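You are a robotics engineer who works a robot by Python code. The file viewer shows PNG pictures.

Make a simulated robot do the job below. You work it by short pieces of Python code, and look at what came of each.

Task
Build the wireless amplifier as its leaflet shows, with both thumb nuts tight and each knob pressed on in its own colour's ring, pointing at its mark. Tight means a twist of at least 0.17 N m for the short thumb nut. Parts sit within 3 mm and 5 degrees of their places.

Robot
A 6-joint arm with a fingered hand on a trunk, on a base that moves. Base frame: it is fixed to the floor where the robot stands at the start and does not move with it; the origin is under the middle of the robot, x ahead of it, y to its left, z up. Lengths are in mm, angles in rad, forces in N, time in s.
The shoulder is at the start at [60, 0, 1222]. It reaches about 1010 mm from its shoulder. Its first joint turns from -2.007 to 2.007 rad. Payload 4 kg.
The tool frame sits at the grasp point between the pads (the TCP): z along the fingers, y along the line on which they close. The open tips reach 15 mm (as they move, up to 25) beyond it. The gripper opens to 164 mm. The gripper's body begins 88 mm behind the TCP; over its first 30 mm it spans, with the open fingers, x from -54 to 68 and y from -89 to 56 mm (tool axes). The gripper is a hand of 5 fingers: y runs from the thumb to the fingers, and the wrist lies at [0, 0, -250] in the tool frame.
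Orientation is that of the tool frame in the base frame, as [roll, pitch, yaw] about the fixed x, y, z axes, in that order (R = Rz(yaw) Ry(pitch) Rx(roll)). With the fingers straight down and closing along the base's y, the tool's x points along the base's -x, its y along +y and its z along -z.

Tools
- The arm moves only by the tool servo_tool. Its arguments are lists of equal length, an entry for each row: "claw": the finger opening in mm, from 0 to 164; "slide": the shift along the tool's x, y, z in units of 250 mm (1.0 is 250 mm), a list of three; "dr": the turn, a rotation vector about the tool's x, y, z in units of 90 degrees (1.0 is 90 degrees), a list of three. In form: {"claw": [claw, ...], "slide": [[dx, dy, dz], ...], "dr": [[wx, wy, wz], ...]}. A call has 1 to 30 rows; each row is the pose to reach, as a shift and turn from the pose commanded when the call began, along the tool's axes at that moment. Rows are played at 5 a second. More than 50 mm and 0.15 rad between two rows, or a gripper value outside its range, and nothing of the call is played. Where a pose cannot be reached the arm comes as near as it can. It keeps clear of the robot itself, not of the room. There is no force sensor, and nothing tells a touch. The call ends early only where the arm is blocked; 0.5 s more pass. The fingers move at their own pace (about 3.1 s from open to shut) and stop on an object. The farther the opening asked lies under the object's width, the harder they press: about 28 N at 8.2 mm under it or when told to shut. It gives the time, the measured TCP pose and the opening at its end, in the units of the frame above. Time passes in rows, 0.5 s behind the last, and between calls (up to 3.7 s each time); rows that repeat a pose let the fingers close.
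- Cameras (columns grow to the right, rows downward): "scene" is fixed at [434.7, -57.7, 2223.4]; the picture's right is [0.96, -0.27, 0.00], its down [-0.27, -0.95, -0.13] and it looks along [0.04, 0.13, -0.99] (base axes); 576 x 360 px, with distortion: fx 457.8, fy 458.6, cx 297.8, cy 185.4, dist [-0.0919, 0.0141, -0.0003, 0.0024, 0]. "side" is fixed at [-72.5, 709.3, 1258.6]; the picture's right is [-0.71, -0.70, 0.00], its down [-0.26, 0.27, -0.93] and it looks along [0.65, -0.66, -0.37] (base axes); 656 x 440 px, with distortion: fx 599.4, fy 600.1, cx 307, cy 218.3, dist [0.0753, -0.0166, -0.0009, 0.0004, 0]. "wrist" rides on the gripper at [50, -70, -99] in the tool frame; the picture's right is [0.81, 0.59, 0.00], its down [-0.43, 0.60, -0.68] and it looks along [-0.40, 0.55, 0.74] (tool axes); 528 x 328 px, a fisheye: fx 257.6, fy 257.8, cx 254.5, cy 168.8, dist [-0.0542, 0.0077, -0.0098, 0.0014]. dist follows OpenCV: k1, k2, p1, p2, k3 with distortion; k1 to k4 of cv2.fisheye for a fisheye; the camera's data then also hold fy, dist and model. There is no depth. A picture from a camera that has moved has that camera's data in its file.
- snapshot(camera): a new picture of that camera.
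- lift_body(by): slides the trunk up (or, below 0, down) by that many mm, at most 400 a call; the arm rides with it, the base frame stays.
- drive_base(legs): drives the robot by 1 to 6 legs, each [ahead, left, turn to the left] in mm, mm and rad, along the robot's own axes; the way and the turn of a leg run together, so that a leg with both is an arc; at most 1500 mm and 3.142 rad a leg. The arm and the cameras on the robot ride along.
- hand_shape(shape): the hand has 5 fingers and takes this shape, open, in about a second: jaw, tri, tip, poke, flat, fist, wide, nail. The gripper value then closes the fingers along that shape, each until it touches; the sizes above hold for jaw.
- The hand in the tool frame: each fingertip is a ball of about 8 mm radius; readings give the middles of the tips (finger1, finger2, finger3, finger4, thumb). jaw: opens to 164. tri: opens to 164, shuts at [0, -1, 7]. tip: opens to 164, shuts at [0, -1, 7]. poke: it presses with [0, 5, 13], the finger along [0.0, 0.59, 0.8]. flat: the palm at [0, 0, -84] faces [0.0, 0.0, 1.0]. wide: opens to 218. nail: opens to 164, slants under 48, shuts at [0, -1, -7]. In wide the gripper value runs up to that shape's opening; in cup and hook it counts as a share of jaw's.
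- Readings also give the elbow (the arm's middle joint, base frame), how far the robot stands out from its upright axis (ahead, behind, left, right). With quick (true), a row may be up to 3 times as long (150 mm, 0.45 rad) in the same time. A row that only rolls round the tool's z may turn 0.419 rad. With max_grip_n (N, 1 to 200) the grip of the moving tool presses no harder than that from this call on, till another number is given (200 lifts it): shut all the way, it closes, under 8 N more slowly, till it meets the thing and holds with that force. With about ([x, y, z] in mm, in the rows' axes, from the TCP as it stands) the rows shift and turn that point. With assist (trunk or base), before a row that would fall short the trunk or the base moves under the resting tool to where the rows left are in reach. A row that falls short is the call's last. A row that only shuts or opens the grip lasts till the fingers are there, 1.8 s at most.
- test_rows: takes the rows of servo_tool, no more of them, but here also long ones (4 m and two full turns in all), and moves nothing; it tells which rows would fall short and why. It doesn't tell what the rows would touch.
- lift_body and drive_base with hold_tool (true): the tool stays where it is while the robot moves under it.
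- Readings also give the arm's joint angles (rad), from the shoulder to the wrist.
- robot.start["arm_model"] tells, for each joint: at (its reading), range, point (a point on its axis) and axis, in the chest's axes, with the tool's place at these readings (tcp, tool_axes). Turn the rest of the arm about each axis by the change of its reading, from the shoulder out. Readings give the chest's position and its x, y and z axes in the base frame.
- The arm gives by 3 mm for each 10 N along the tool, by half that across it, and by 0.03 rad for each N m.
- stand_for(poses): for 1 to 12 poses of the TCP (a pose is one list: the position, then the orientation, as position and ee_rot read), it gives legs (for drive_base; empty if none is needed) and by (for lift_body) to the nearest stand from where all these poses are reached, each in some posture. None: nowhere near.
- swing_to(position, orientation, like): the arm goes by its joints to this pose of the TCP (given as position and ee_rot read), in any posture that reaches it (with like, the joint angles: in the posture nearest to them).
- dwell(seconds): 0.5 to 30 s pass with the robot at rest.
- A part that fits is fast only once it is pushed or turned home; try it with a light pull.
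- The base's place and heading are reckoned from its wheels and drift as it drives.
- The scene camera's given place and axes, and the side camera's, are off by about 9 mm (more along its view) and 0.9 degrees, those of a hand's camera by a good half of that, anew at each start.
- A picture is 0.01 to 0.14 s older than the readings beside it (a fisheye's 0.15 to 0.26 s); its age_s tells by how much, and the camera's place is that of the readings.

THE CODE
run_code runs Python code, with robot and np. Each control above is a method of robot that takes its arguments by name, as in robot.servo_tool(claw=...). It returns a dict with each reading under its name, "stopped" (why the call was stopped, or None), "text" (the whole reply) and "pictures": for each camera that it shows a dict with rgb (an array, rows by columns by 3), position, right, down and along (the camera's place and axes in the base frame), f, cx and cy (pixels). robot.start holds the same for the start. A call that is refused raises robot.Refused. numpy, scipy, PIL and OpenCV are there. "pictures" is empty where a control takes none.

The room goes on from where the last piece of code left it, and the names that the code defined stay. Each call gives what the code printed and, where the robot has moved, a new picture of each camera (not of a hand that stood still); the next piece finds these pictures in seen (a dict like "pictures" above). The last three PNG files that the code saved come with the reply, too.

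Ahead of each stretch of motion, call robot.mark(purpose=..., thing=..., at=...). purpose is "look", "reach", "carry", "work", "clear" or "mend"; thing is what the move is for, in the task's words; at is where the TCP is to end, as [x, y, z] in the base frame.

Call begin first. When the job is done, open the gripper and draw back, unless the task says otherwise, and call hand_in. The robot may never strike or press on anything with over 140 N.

Request:
begin()

```text
The code runs in /workdir/runs/start0.
t: 0.0
position: [397.0, -248.5, 1153.6]
ee_rot: [-3.141, -0.001, 3.138]
width: 163.8
shape: jaw
fingertips: [[85.2, -27.8, 6.9], [52.6, 72.2, 6.7], [-52.7, 73.5, 7.4], [-84.8, -28.8, 6.8], [0.6, -90.4, 7.5]]
joint angles: [0.634, 0.03, 0.0, 2.066, 0.0, 1.045, -2.204]
elbow: [100.7, -29.7, 1574.7]
trunk travel left (down, up): [-750.0, 240.0]
robot x, y, heading: [-0.8, 0.5, 0.0]
stands out: [495.0, 308.0, 308.0, 347.0]
chest position: [0.1, 1.1, 1221.5]
chest axes: [[1.0, 0.0, -0.0006], [0.0, 1.0, -0.0001], [0.0006, 0.0001, 1.0]]
at 0 s; pictures: scene, wrist, side
```

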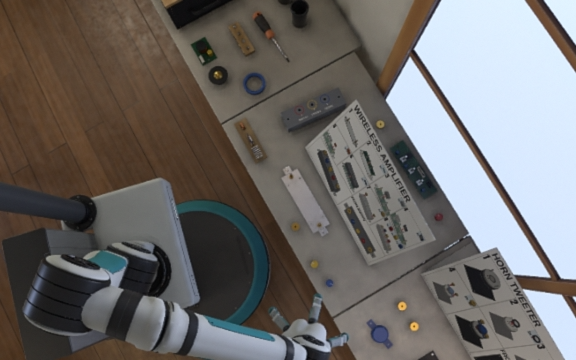

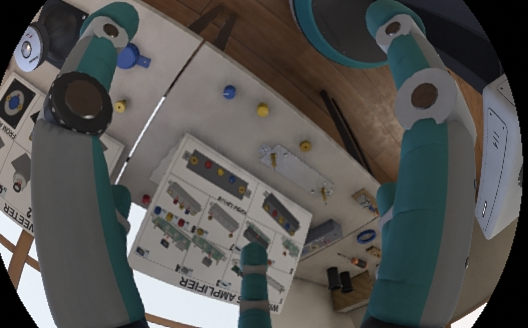

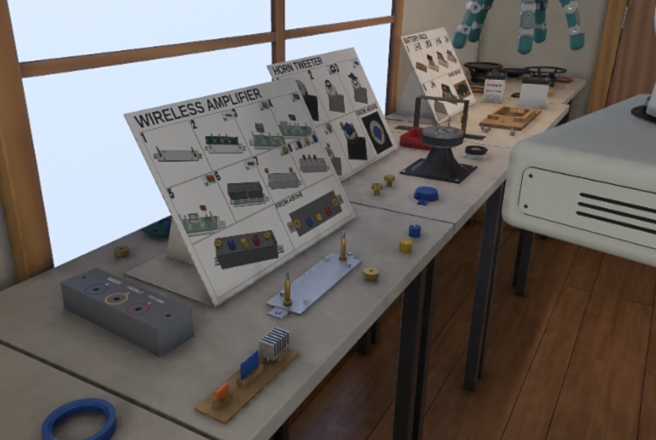

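```python
import numpy as np, cv2, os, json
from PIL import Image
print(os.getcwd())
S=robot.start
print(S.keys())
for k,v in S.items():
    if k not in('pictures','text'): print(k, v)
for n,p in S['pictures'].items():
    print(n,{k:v for k,v in p.items() if k!='rgb'})
def crop(p,box,scale,name):
    im=Image.fromarray(p['rgb'] if isinstance(p,dict) else p).crop(box)
    im=im.resize((int(im.width*scale),int(im.height*scale)),Image.LANCZOS); im.save(name)
crop(S['pictures']['side'],(110,70,380,320),5,'a.png')
crop(S['pictures']['scene'],(210,60,480,330),5,'b.png')
crop(S['pictures']['wrist'],(110,60,390,328),5,'c.png')
```

```text
/workdir/runs/start0
dict_keys(['stopped', 'text', 't', 'position', 'ee_rot', 'width', 'shape', 'fingertips', 'joint angles', 'elbow', 'trunk travel left (down, up)', 'robot x, y, heading', 'stands out', 'chest position', 'chest axes', 'pictures', 'arm_model'])
stopped None
t 0.0
position [397.0, -248.5, 1153.6]
ee_rot [-3.141, -0.001, 3.138]
width 163.8
shape jaw
fingertips [[85.2, -27.8, 6.9], [52.6, 72.2, 6.7], [-52.7, 73.5, 7.4], [-84.8, -28.8, 6.8], [0.6, -90.4, 7.5]]
joint angles [0.634, 0.03, 0.0, 2.066, 0.0, 1.045, -2.204]
elbow [100.7, -29.7, 1574.7]
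trunk travel left (down, up) [-750.0, 240.0]
robot x, y, heading [-0.8, 0.5, 0.0]
stands out [495.0, 308.0, 308.0, 347.0]
chest position [0.1, 1.1, 1221.5]
chest axes [[1.0, 0.0, -0.0006], [0.0, 1.0, -0.0001], [0.0006, 0.0001, 1.0]]
arm_model {'at': [0.63408, 0.02897, 0.0, 2.06699, -0.00017, 1.04563, -2.2047], 'range': [[-1.95477, 1.95477], [-0.31416, 2.70526], [0.0, 0.0], [0.03491, 2.56563], [-2.86234, 2.86234], [-1.41372, 1.41372], [-3.00197, 3.00197]], 'point': [[59.3, -0.2, -99.6], [59.2, -0.2, 0.4], [61.7, -2.0, 106.2], [98.7, -29.4, 351.9], [204.6, -107.2, 320.8], [396.3, -248.1, 183.0], [396.3, -248.1, 113.0]], 'axis': [[0.0006, 0.0001, -1.0], [0.5924, 0.8057, 0.0005], [0.0, 0.0, 0.0], [0.5924, 0.8057, 0.0005], [0.6974, -0.5125, -0.501], [0.5923, 0.8057, 0.0004], [0.0005, 0.0001, -1.0]], 'slides': [False, False, False, False, False, False, False], 'tcp': [396.4, -248.1, -67.0], 'tool_axes': [[-1.0, 0.0, -0.0005], [0.0, 1.0, 0.0001], [0.0005, 0.0001, -1.0]]}
scene {'position': array([ 434.7,  -57.7, 2223.4]), 'right': array([ 0.9624, -0.2718,  0.    ]), 'down': array([-0.2693, -0.9538, -0.1334]), 'along': array([ 0.0363,  0.1284, -0.9911]), 'f': 457.8, 'cx': 297.8, 'cy': 185.4, 'fy': 458.6, 'dist': array([-0.0919,  0.0141, -0.0003,  0.0024,  0.    ]), 'model': 'radial', 'age_s': 0.048}
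wrist {'position': array([ 346.9, -317.7, 1252.4]), 'right': array([-8.091e-01,  5.876e-01,  8.000e-04]), 'down': array([0.4328, 0.5951, 0.6771]), 'along': array([ 0.3973,  0.5482, -0.7359]), 'f': 257.6, 'cx': 254.5, 'cy': 168.8, 'fy': 257.8, 'dist': array([-0.0542,  0.0077, -0.0098,  0.0014]), 'model': 'fisheye', 'age_s': 0.175}
side {'position': array([ -72.5,  709.3, 1258.6]), 'right': array([-0.7141, -0.7   ,  0.    ]), 'down': array([-0.2622,  0.2675, -0.9272]), 'along': array([ 0.6491, -0.6621, -0.3745]), 'f': 599.4, 'cx': 307.0, 'cy': 218.3, 'fy': 600.1, 'dist': array([ 0.0753, -0.0166, -0.0009,  0.0004,  0.    ]), 'model': 'radial', 'age_s': 0.046}
at 0 s; pictures: a.png, b.png, c.png
```

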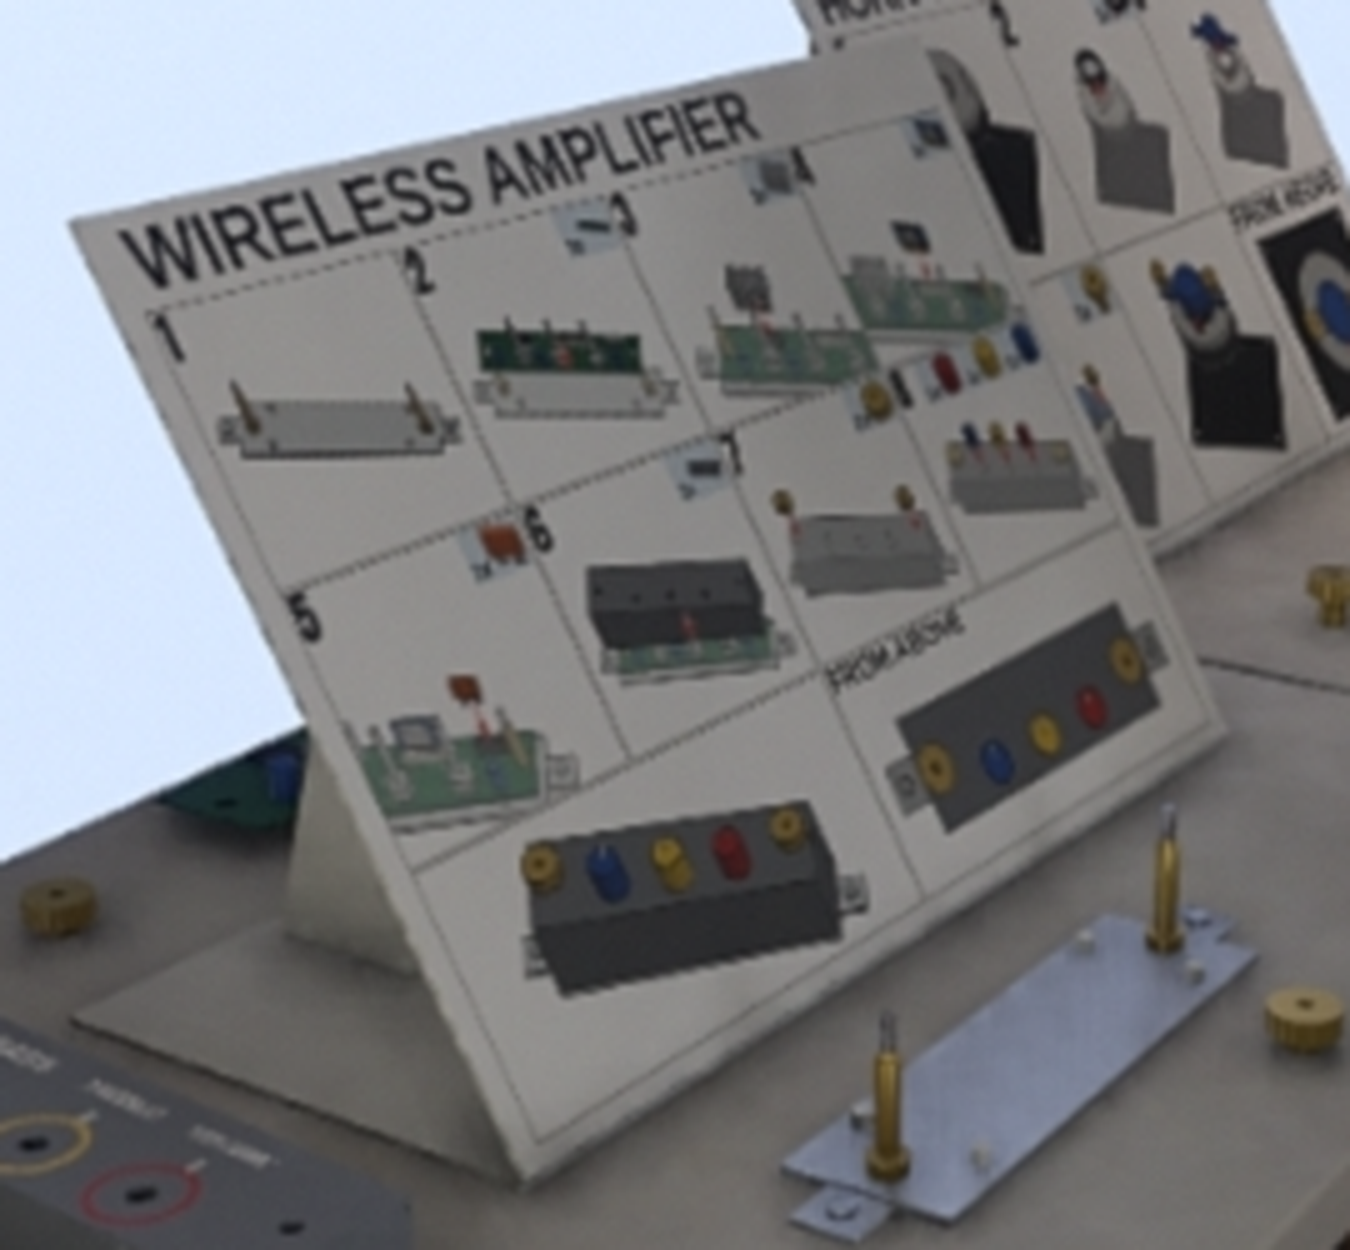

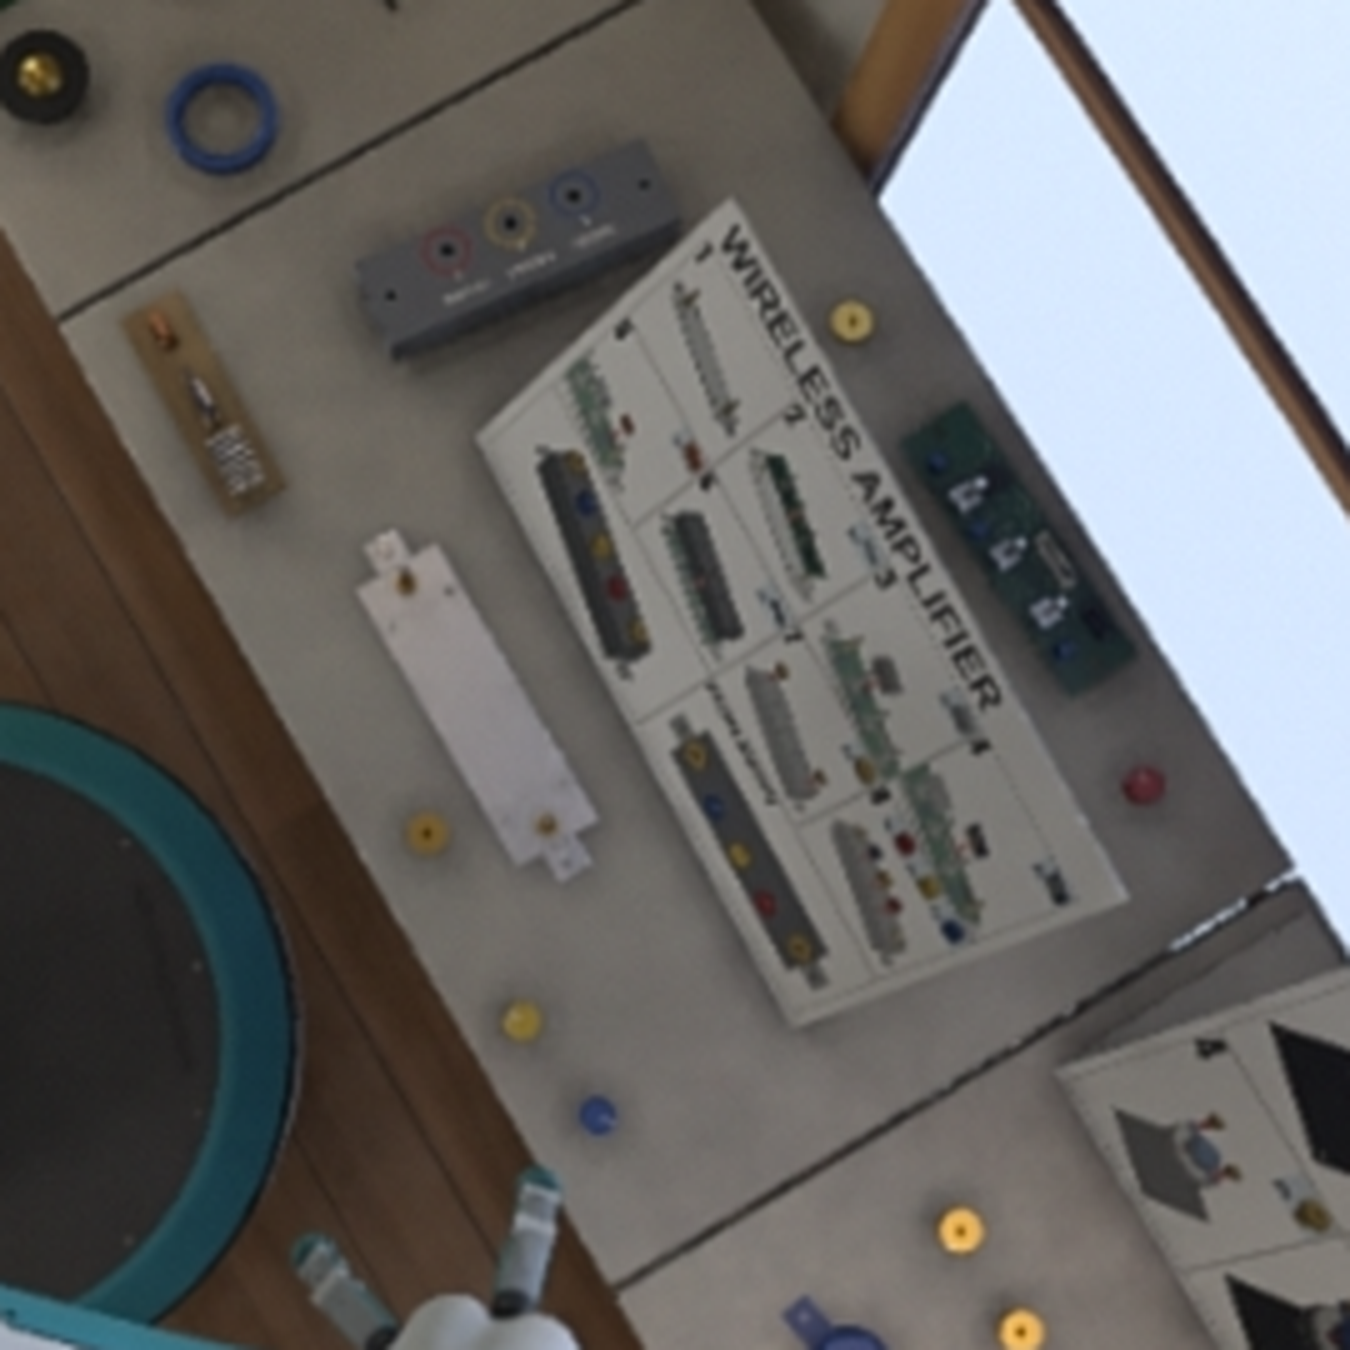

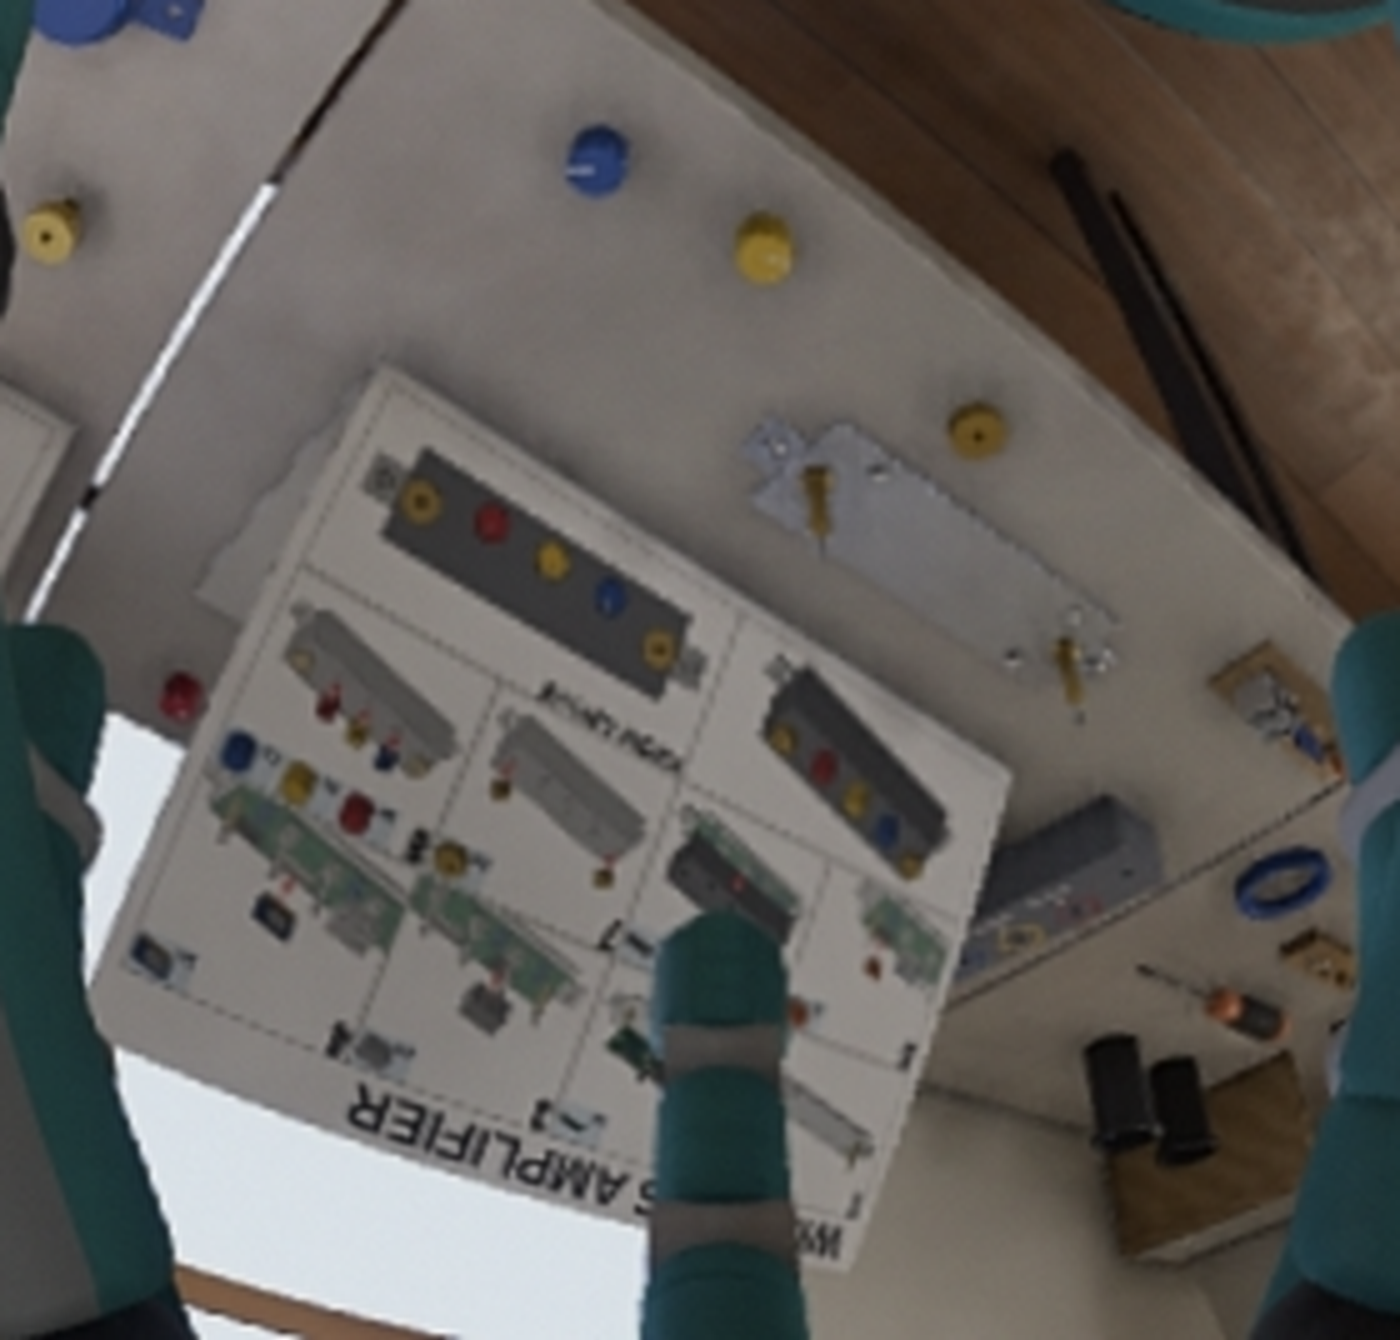

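```python
from scipy.spatial.transform import Rotation as Rot
from scipy.optimize import least_squares
np.set_printoptions(precision=2,suppress=True,linewidth=150)
def camR(p):
    R=np.array([p['right'],p['down'],p['along']],float).T
    u,s,vt=np.linalg.svd(R); return u@vt
def Kof(p): return np.array([[p['f'],0,p['cx']],[0,p.get('fy',p['f']),p['cy']],[0,0,1.]])
def proj(p,X):
    X=np.atleast_2d(np.array(X,float)); Y=(X-p['position'])@camR(p)
    if p['model']=='fisheye':
        r=np.hypot(Y[:,0],Y[:,1]); th=np.arctan2(r,Y[:,2]); k=p['dist']
        td=th*(1+k[0]*th**2+k[1]*th**4+k[2]*th**6+k[3]*th**8)
        s=td/np.maximum(r,1e-9)
        return np.c_[p['f']*s*Y[:,0]+p['cx'],p['fy']*s*Y[:,1]+p['cy']]
    x=Y[:,0]/Y[:,2];y=Y[:,1]/Y[:,2];r2=x*x+y*y;k1,k2,p1,p2,k3=p['dist']
    c=1+k1*r2+k2*r2**2+k3*r2**3
    xd=x*c+2*p1*x*y+p2*(r2+2*x*x); yd=y*c+p1*(r2+2*y*y)+2*p2*x*y
    return np.c_[p['f']*xd+p['cx'],p['fy']*yd+p['cy']]
def ray(p,uv):
    uv=np.atleast_2d(np.array(uv,float))
    if p['model']=='fisheye':
        x=(uv[:,0]-p['cx'])/p['f'];y=(uv[:,1]-p['cy'])/p['fy'];td=np.hypot(x,y);th=td.copy();k=p['dist']
        for i in range(30): th=td/(1+k[0]*th**2+k[1]*th**4+k[2]*th**6+k[3]*th**8)
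        s=np.sin(th)/np.maximum(td,1e-9); d=np.c_[x*s,y*s,np.cos(th)]
    else:
        q=cv2.undistortPoints(uv.reshape(-1,1,2),Kof(p),np.array(p['dist'],float)).reshape(-1,2)
        d=np.c_[q,np.ones(len(q))]; d/=np.linalg.norm(d,axis=1)[:,None]
    return d@camR(p).T
def onz(p,uv,z):
    d=ray(p,uv); o=np.array(p['position'],float); t=(z-o[2])/d[:,2]; return o+d*t[:,None]
def tri(obs):
    A=np.zeros((3,3));b=np.zeros(3)
    for p,uv in obs:
        d=ray(p,uv)[0];M=np.eye(3)-np.outer(d,d);A+=M;b+=M@p['position']
    X=np.linalg.solve(A,b)
    return X,[np.round(proj(p,X)[0]-uv,1) for p,uv in obs]
P0=S['pictures']; sc,sd,wr=P0['scene'],P0['side'],P0['wrist']
def fa(x,y): return (110+(x+.5)/5-.5,70+(y+.5)/5-.5)
def fb(x,y): return (210+(x+.5)/5-.5,60+(y+.5)/5-.5)
def fc(x,y): return (110+(x+.5)/5-.5,60+(y+.5)/5-.5)
pts={'leafTL':[(sd,fa(68,220)),(sc,fb(733,197)),(wr,fc(848,1273))],
'leafBL':[(sd,fa(522,1185)),(sc,fb(475,435)),(wr,fc(1012,772))],
'leafBR':[(sd,fa(1228,737)),(sc,fb(795,1028)),(wr,fc(383,362))],
'leafTR':[(sd,fa(920,35)),(sc,fb(1130,897)),(wr,fc(85,1030))],
'nutF':[(sd,fa(1304,1003)),(sc,fb(427,833)),(wr,fc(978,436))],
'nutB':[(sd,fa(58,893)),(sc,fb(852,321))],
'postLbase':[(sd,fa(888,1165)),(sc,fb(406,585)),(wr,fc(1064,648))],
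'postRbase':[(sd,fa(1165,940)),(sc,fb(546,826)),(wr,fc(817,475))],
'postLtop':[(sd,fa(889,1015)),(wr,fc(1080,718))],
'postRtop':[(sd,fa(1169,805)),(wr,fc(824,552))],
'redring':[(sd,fa(141,1195)),(sc,fb(447,250))],
}
for k,o in pts.items(): print(k,*tri(o))
a=robot.snapshot(camera='side')['pictures']['side']
print(np.abs(a['rgb'].astype(int)-sd['rgb']).mean())
```

```text
leafTL [ 694.9   278.63 1074.16] [array([9. , 1.4]), array([ 2.5, -4.6]), array([ 1.1, -0.8])]
leafBL [551.25 248.99 810.76] [array([ 8.6, -0.1]), array([ 2.3, -4.2]), array([ 0.7, -1.1])]
leafBR [ 635.79 -162.69  811.38] [array([ 3.9, -0.8]), array([ 1.9, -3. ]), array([ 0.5, -1.7])]
leafTR [ 777.68 -129.02 1074.98] [array([ 3. , -0.3]), array([ 1.3, -2.3]), array([ 0.2, -0.8])]
nutF [452.58  13.59 820.28] [array([ 6.3, -0.5]), array([ 2.1, -3.4]), array([ 0.1, -1.2])]
nutB [797.48 253.77 823.02] [array([8.7, 1.7]), array([ 1.5, -4.3])]
postLbase [482.47 168.05 812.05] [array([ 8. , -0.4]), array([ 2.1, -4. ]), array([ 0.2, -1.1])]
postRbase [524.58  -1.98 812.26] [array([ 6.2, -0. ]), array([ 2.2, -3.3]), array([ 0.2, -0.8])]
postLtop [487.87 175.04 859.19] [array([1.5, 1.4]), array([-0.5,  1.1])]
postRtop [530.18   3.92 860.28] [array([1.3, 1.2]), array([-0.6,  1.3])]
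redring [561.81 360.32 847.46] [array([11.3,  1.8]), array([ 1.6, -4.4])]
0.7838403085735403
at 0 s; pictures: none, as the robot has not moved
```

```python
def snap(cam,n=6):
    ps=[robot.snapshot(camera=cam)['pictures'][cam] for i in range(n)]
    p=dict(ps[-1]); p['rgb']=np.clip(np.mean([q['rgb'].astype(float) for q in ps],0)+.5,0,255).astype(np.uint8); return p
sc=snap('scene',8); sd=snap('side',8); wr=snap('wrist',8)
LOG={'sc0':sc,'sd0':sd,'wr0':wr}
def rect_leaf(p,name,W=1680,H=1200):
    c=[ [o for o in pts[k] if o[0]['f']==p['f']][0][1] for k in('leafTL','leafTR','leafBR','leafBL')]
    d=ray(p,c)@camR(p); q=d[:,:2]/d[:,2:]
    Hm=cv2.getPerspectiveTransform(np.float32([[0,0],[W,0],[W,H],[0,H]]),np.float32(q))
    u,v=np.meshgrid(np.arange(W),np.arange(H)); Y=np.c_[u.ravel(),v.ravel(),np.ones(u.size)]@Hm.T
    Y=Y/Y[:,2:]
    uv=proj(p,Y@camR(p).T*100+p['position']).astype(np.float32)
    im=cv2.remap(p['rgb'],uv[:,0].reshape(H,W),uv[:,1].reshape(H,W),cv2.INTER_LANCZOS4)
    im=np.clip(im*1.5,0,255).astype(np.uint8)
    Image.fromarray(im).save(name)
rect_leaf(sd,'a.png');rect_leaf(wr,'b.png')
crop(sd,(40,230,400,430),4.5,'c.png')
```

```text
at 0 s; pictures: a.png, b.png, c.png
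```

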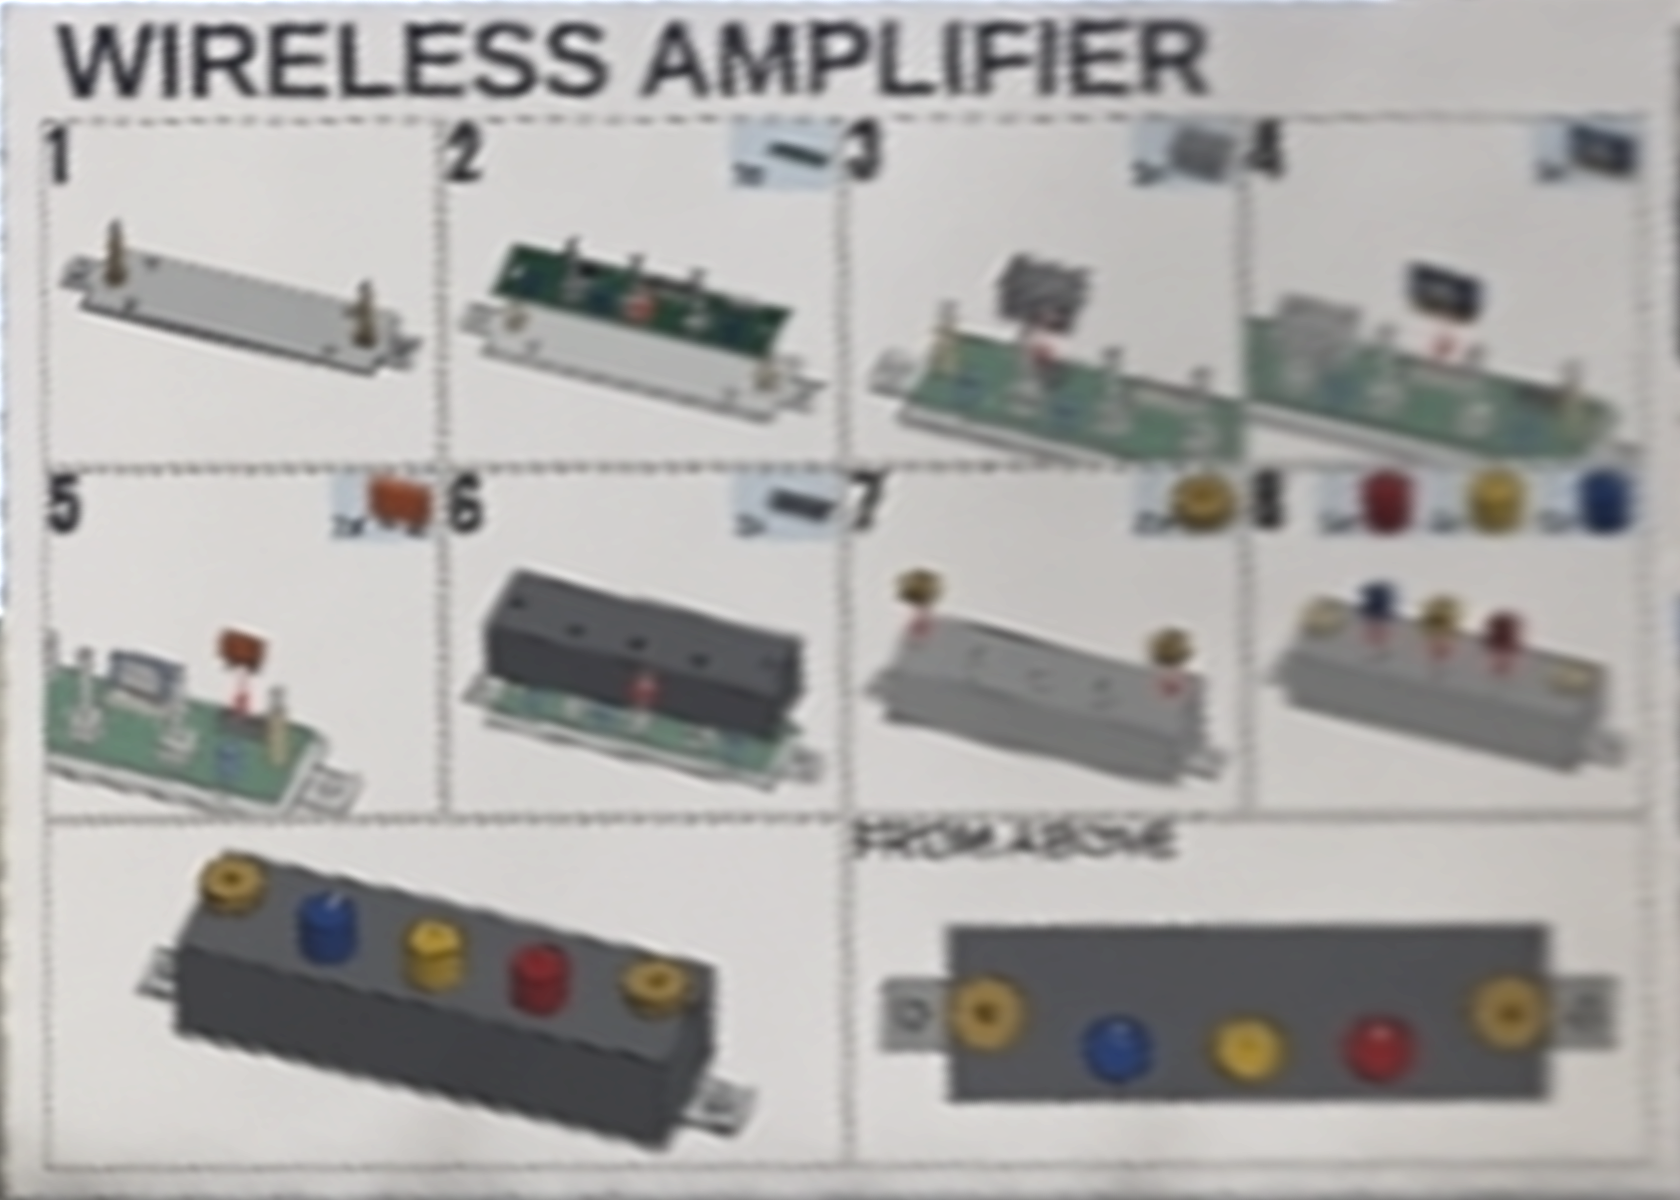

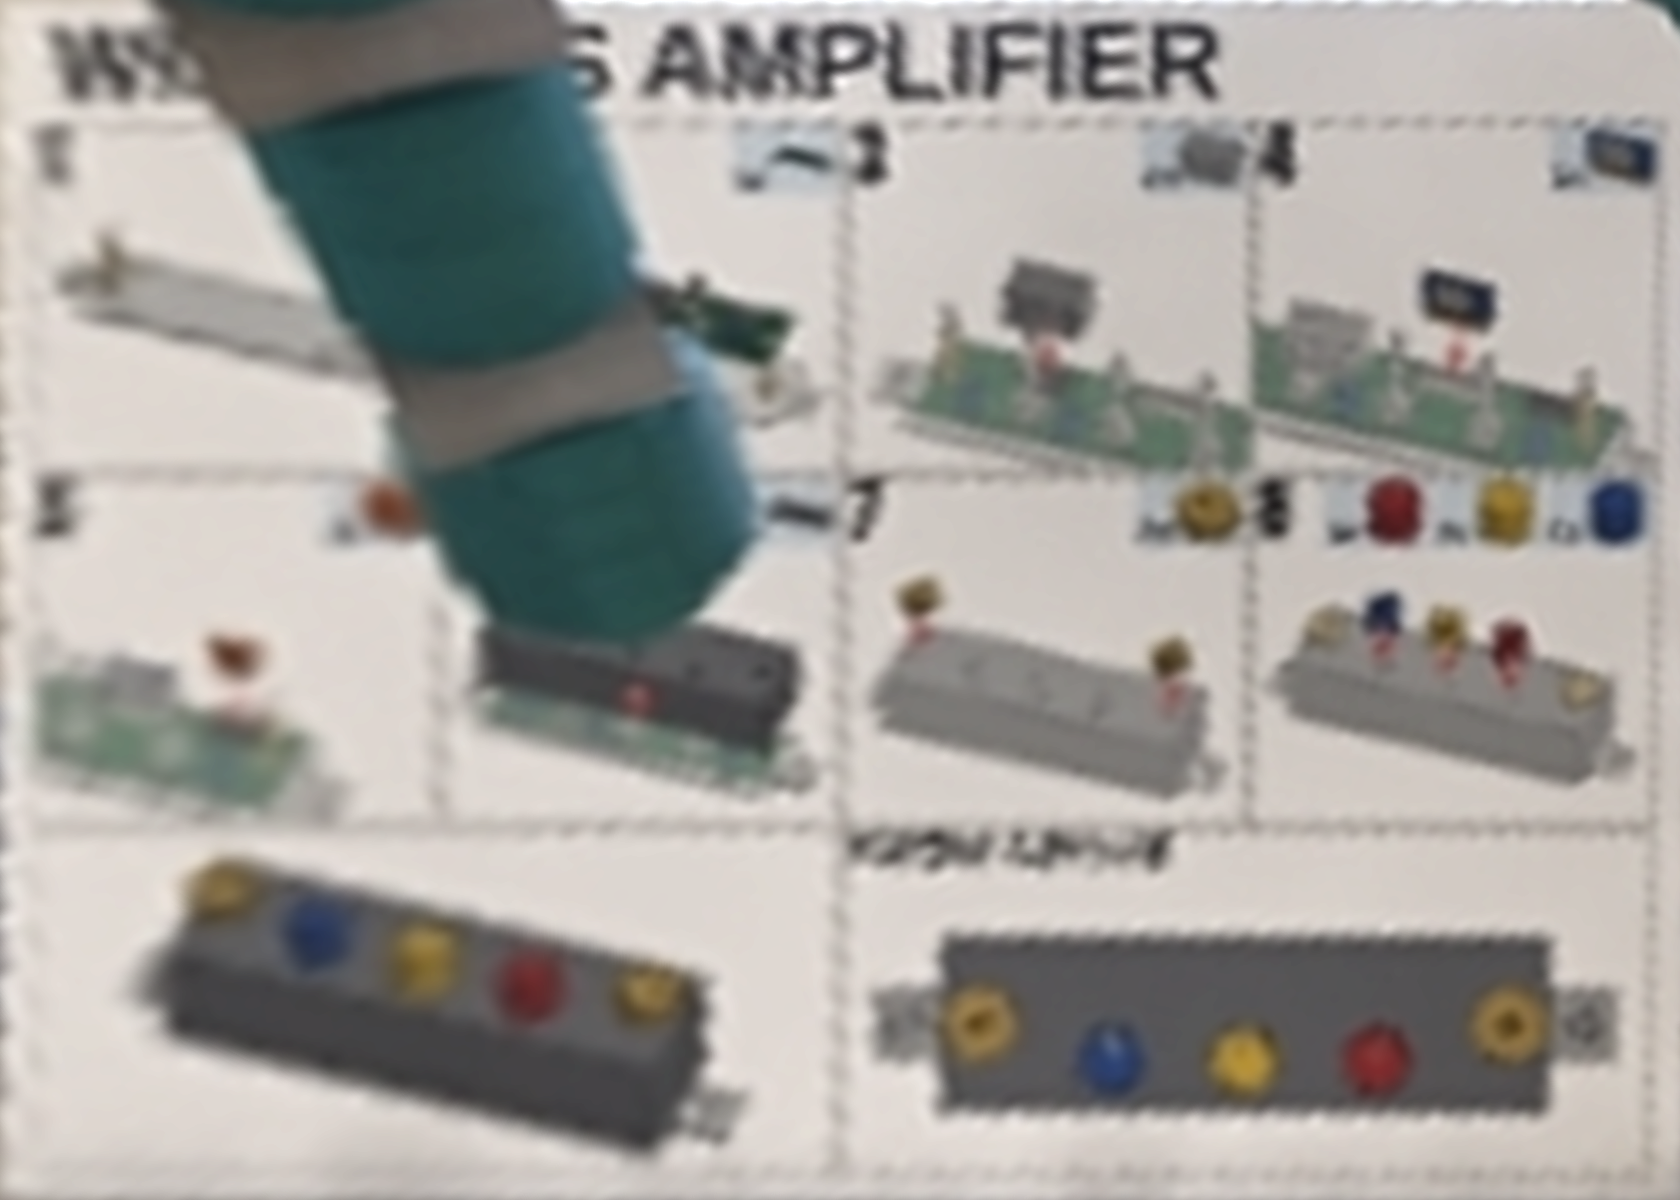

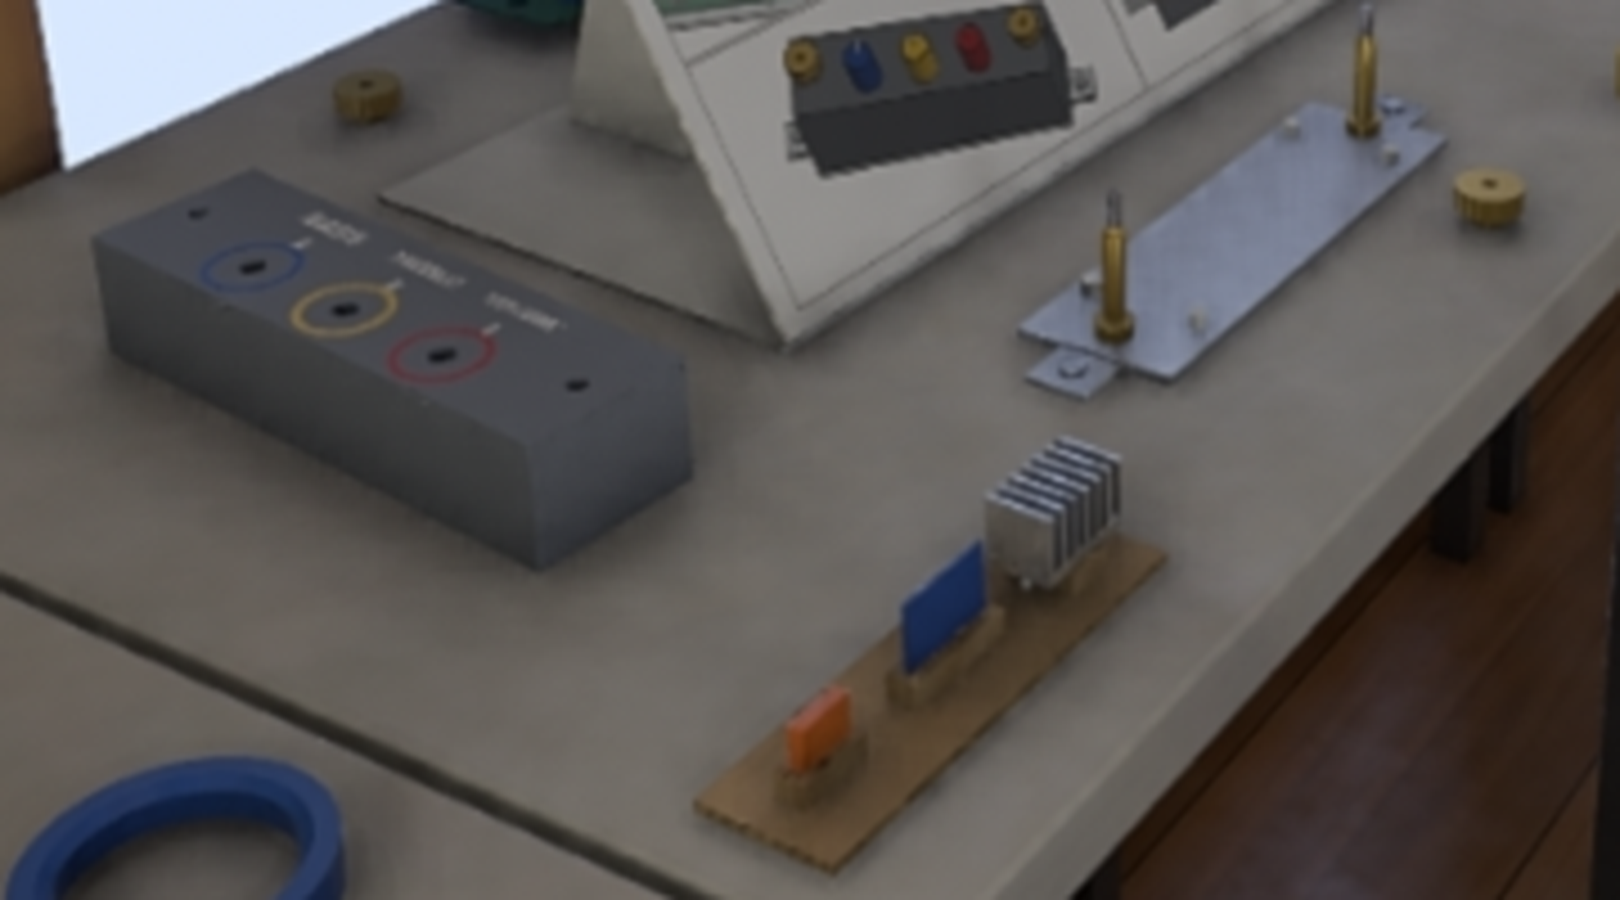

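```python
def enh(rgb,g=0.7): return (255*(rgb/255.)**g).astype(np.uint8)
crop(enh(sc['rgb']),(360,105,460,230),11,'a.png')
crop(enh(sd['rgb']),(0,0,656,440),2.4,'b.png')
crop(enh(sc['rgb']),(0,0,576,360),2.8,'c.png')
```

```text
at 0 s; pictures: a.png, b.png, c.png
```

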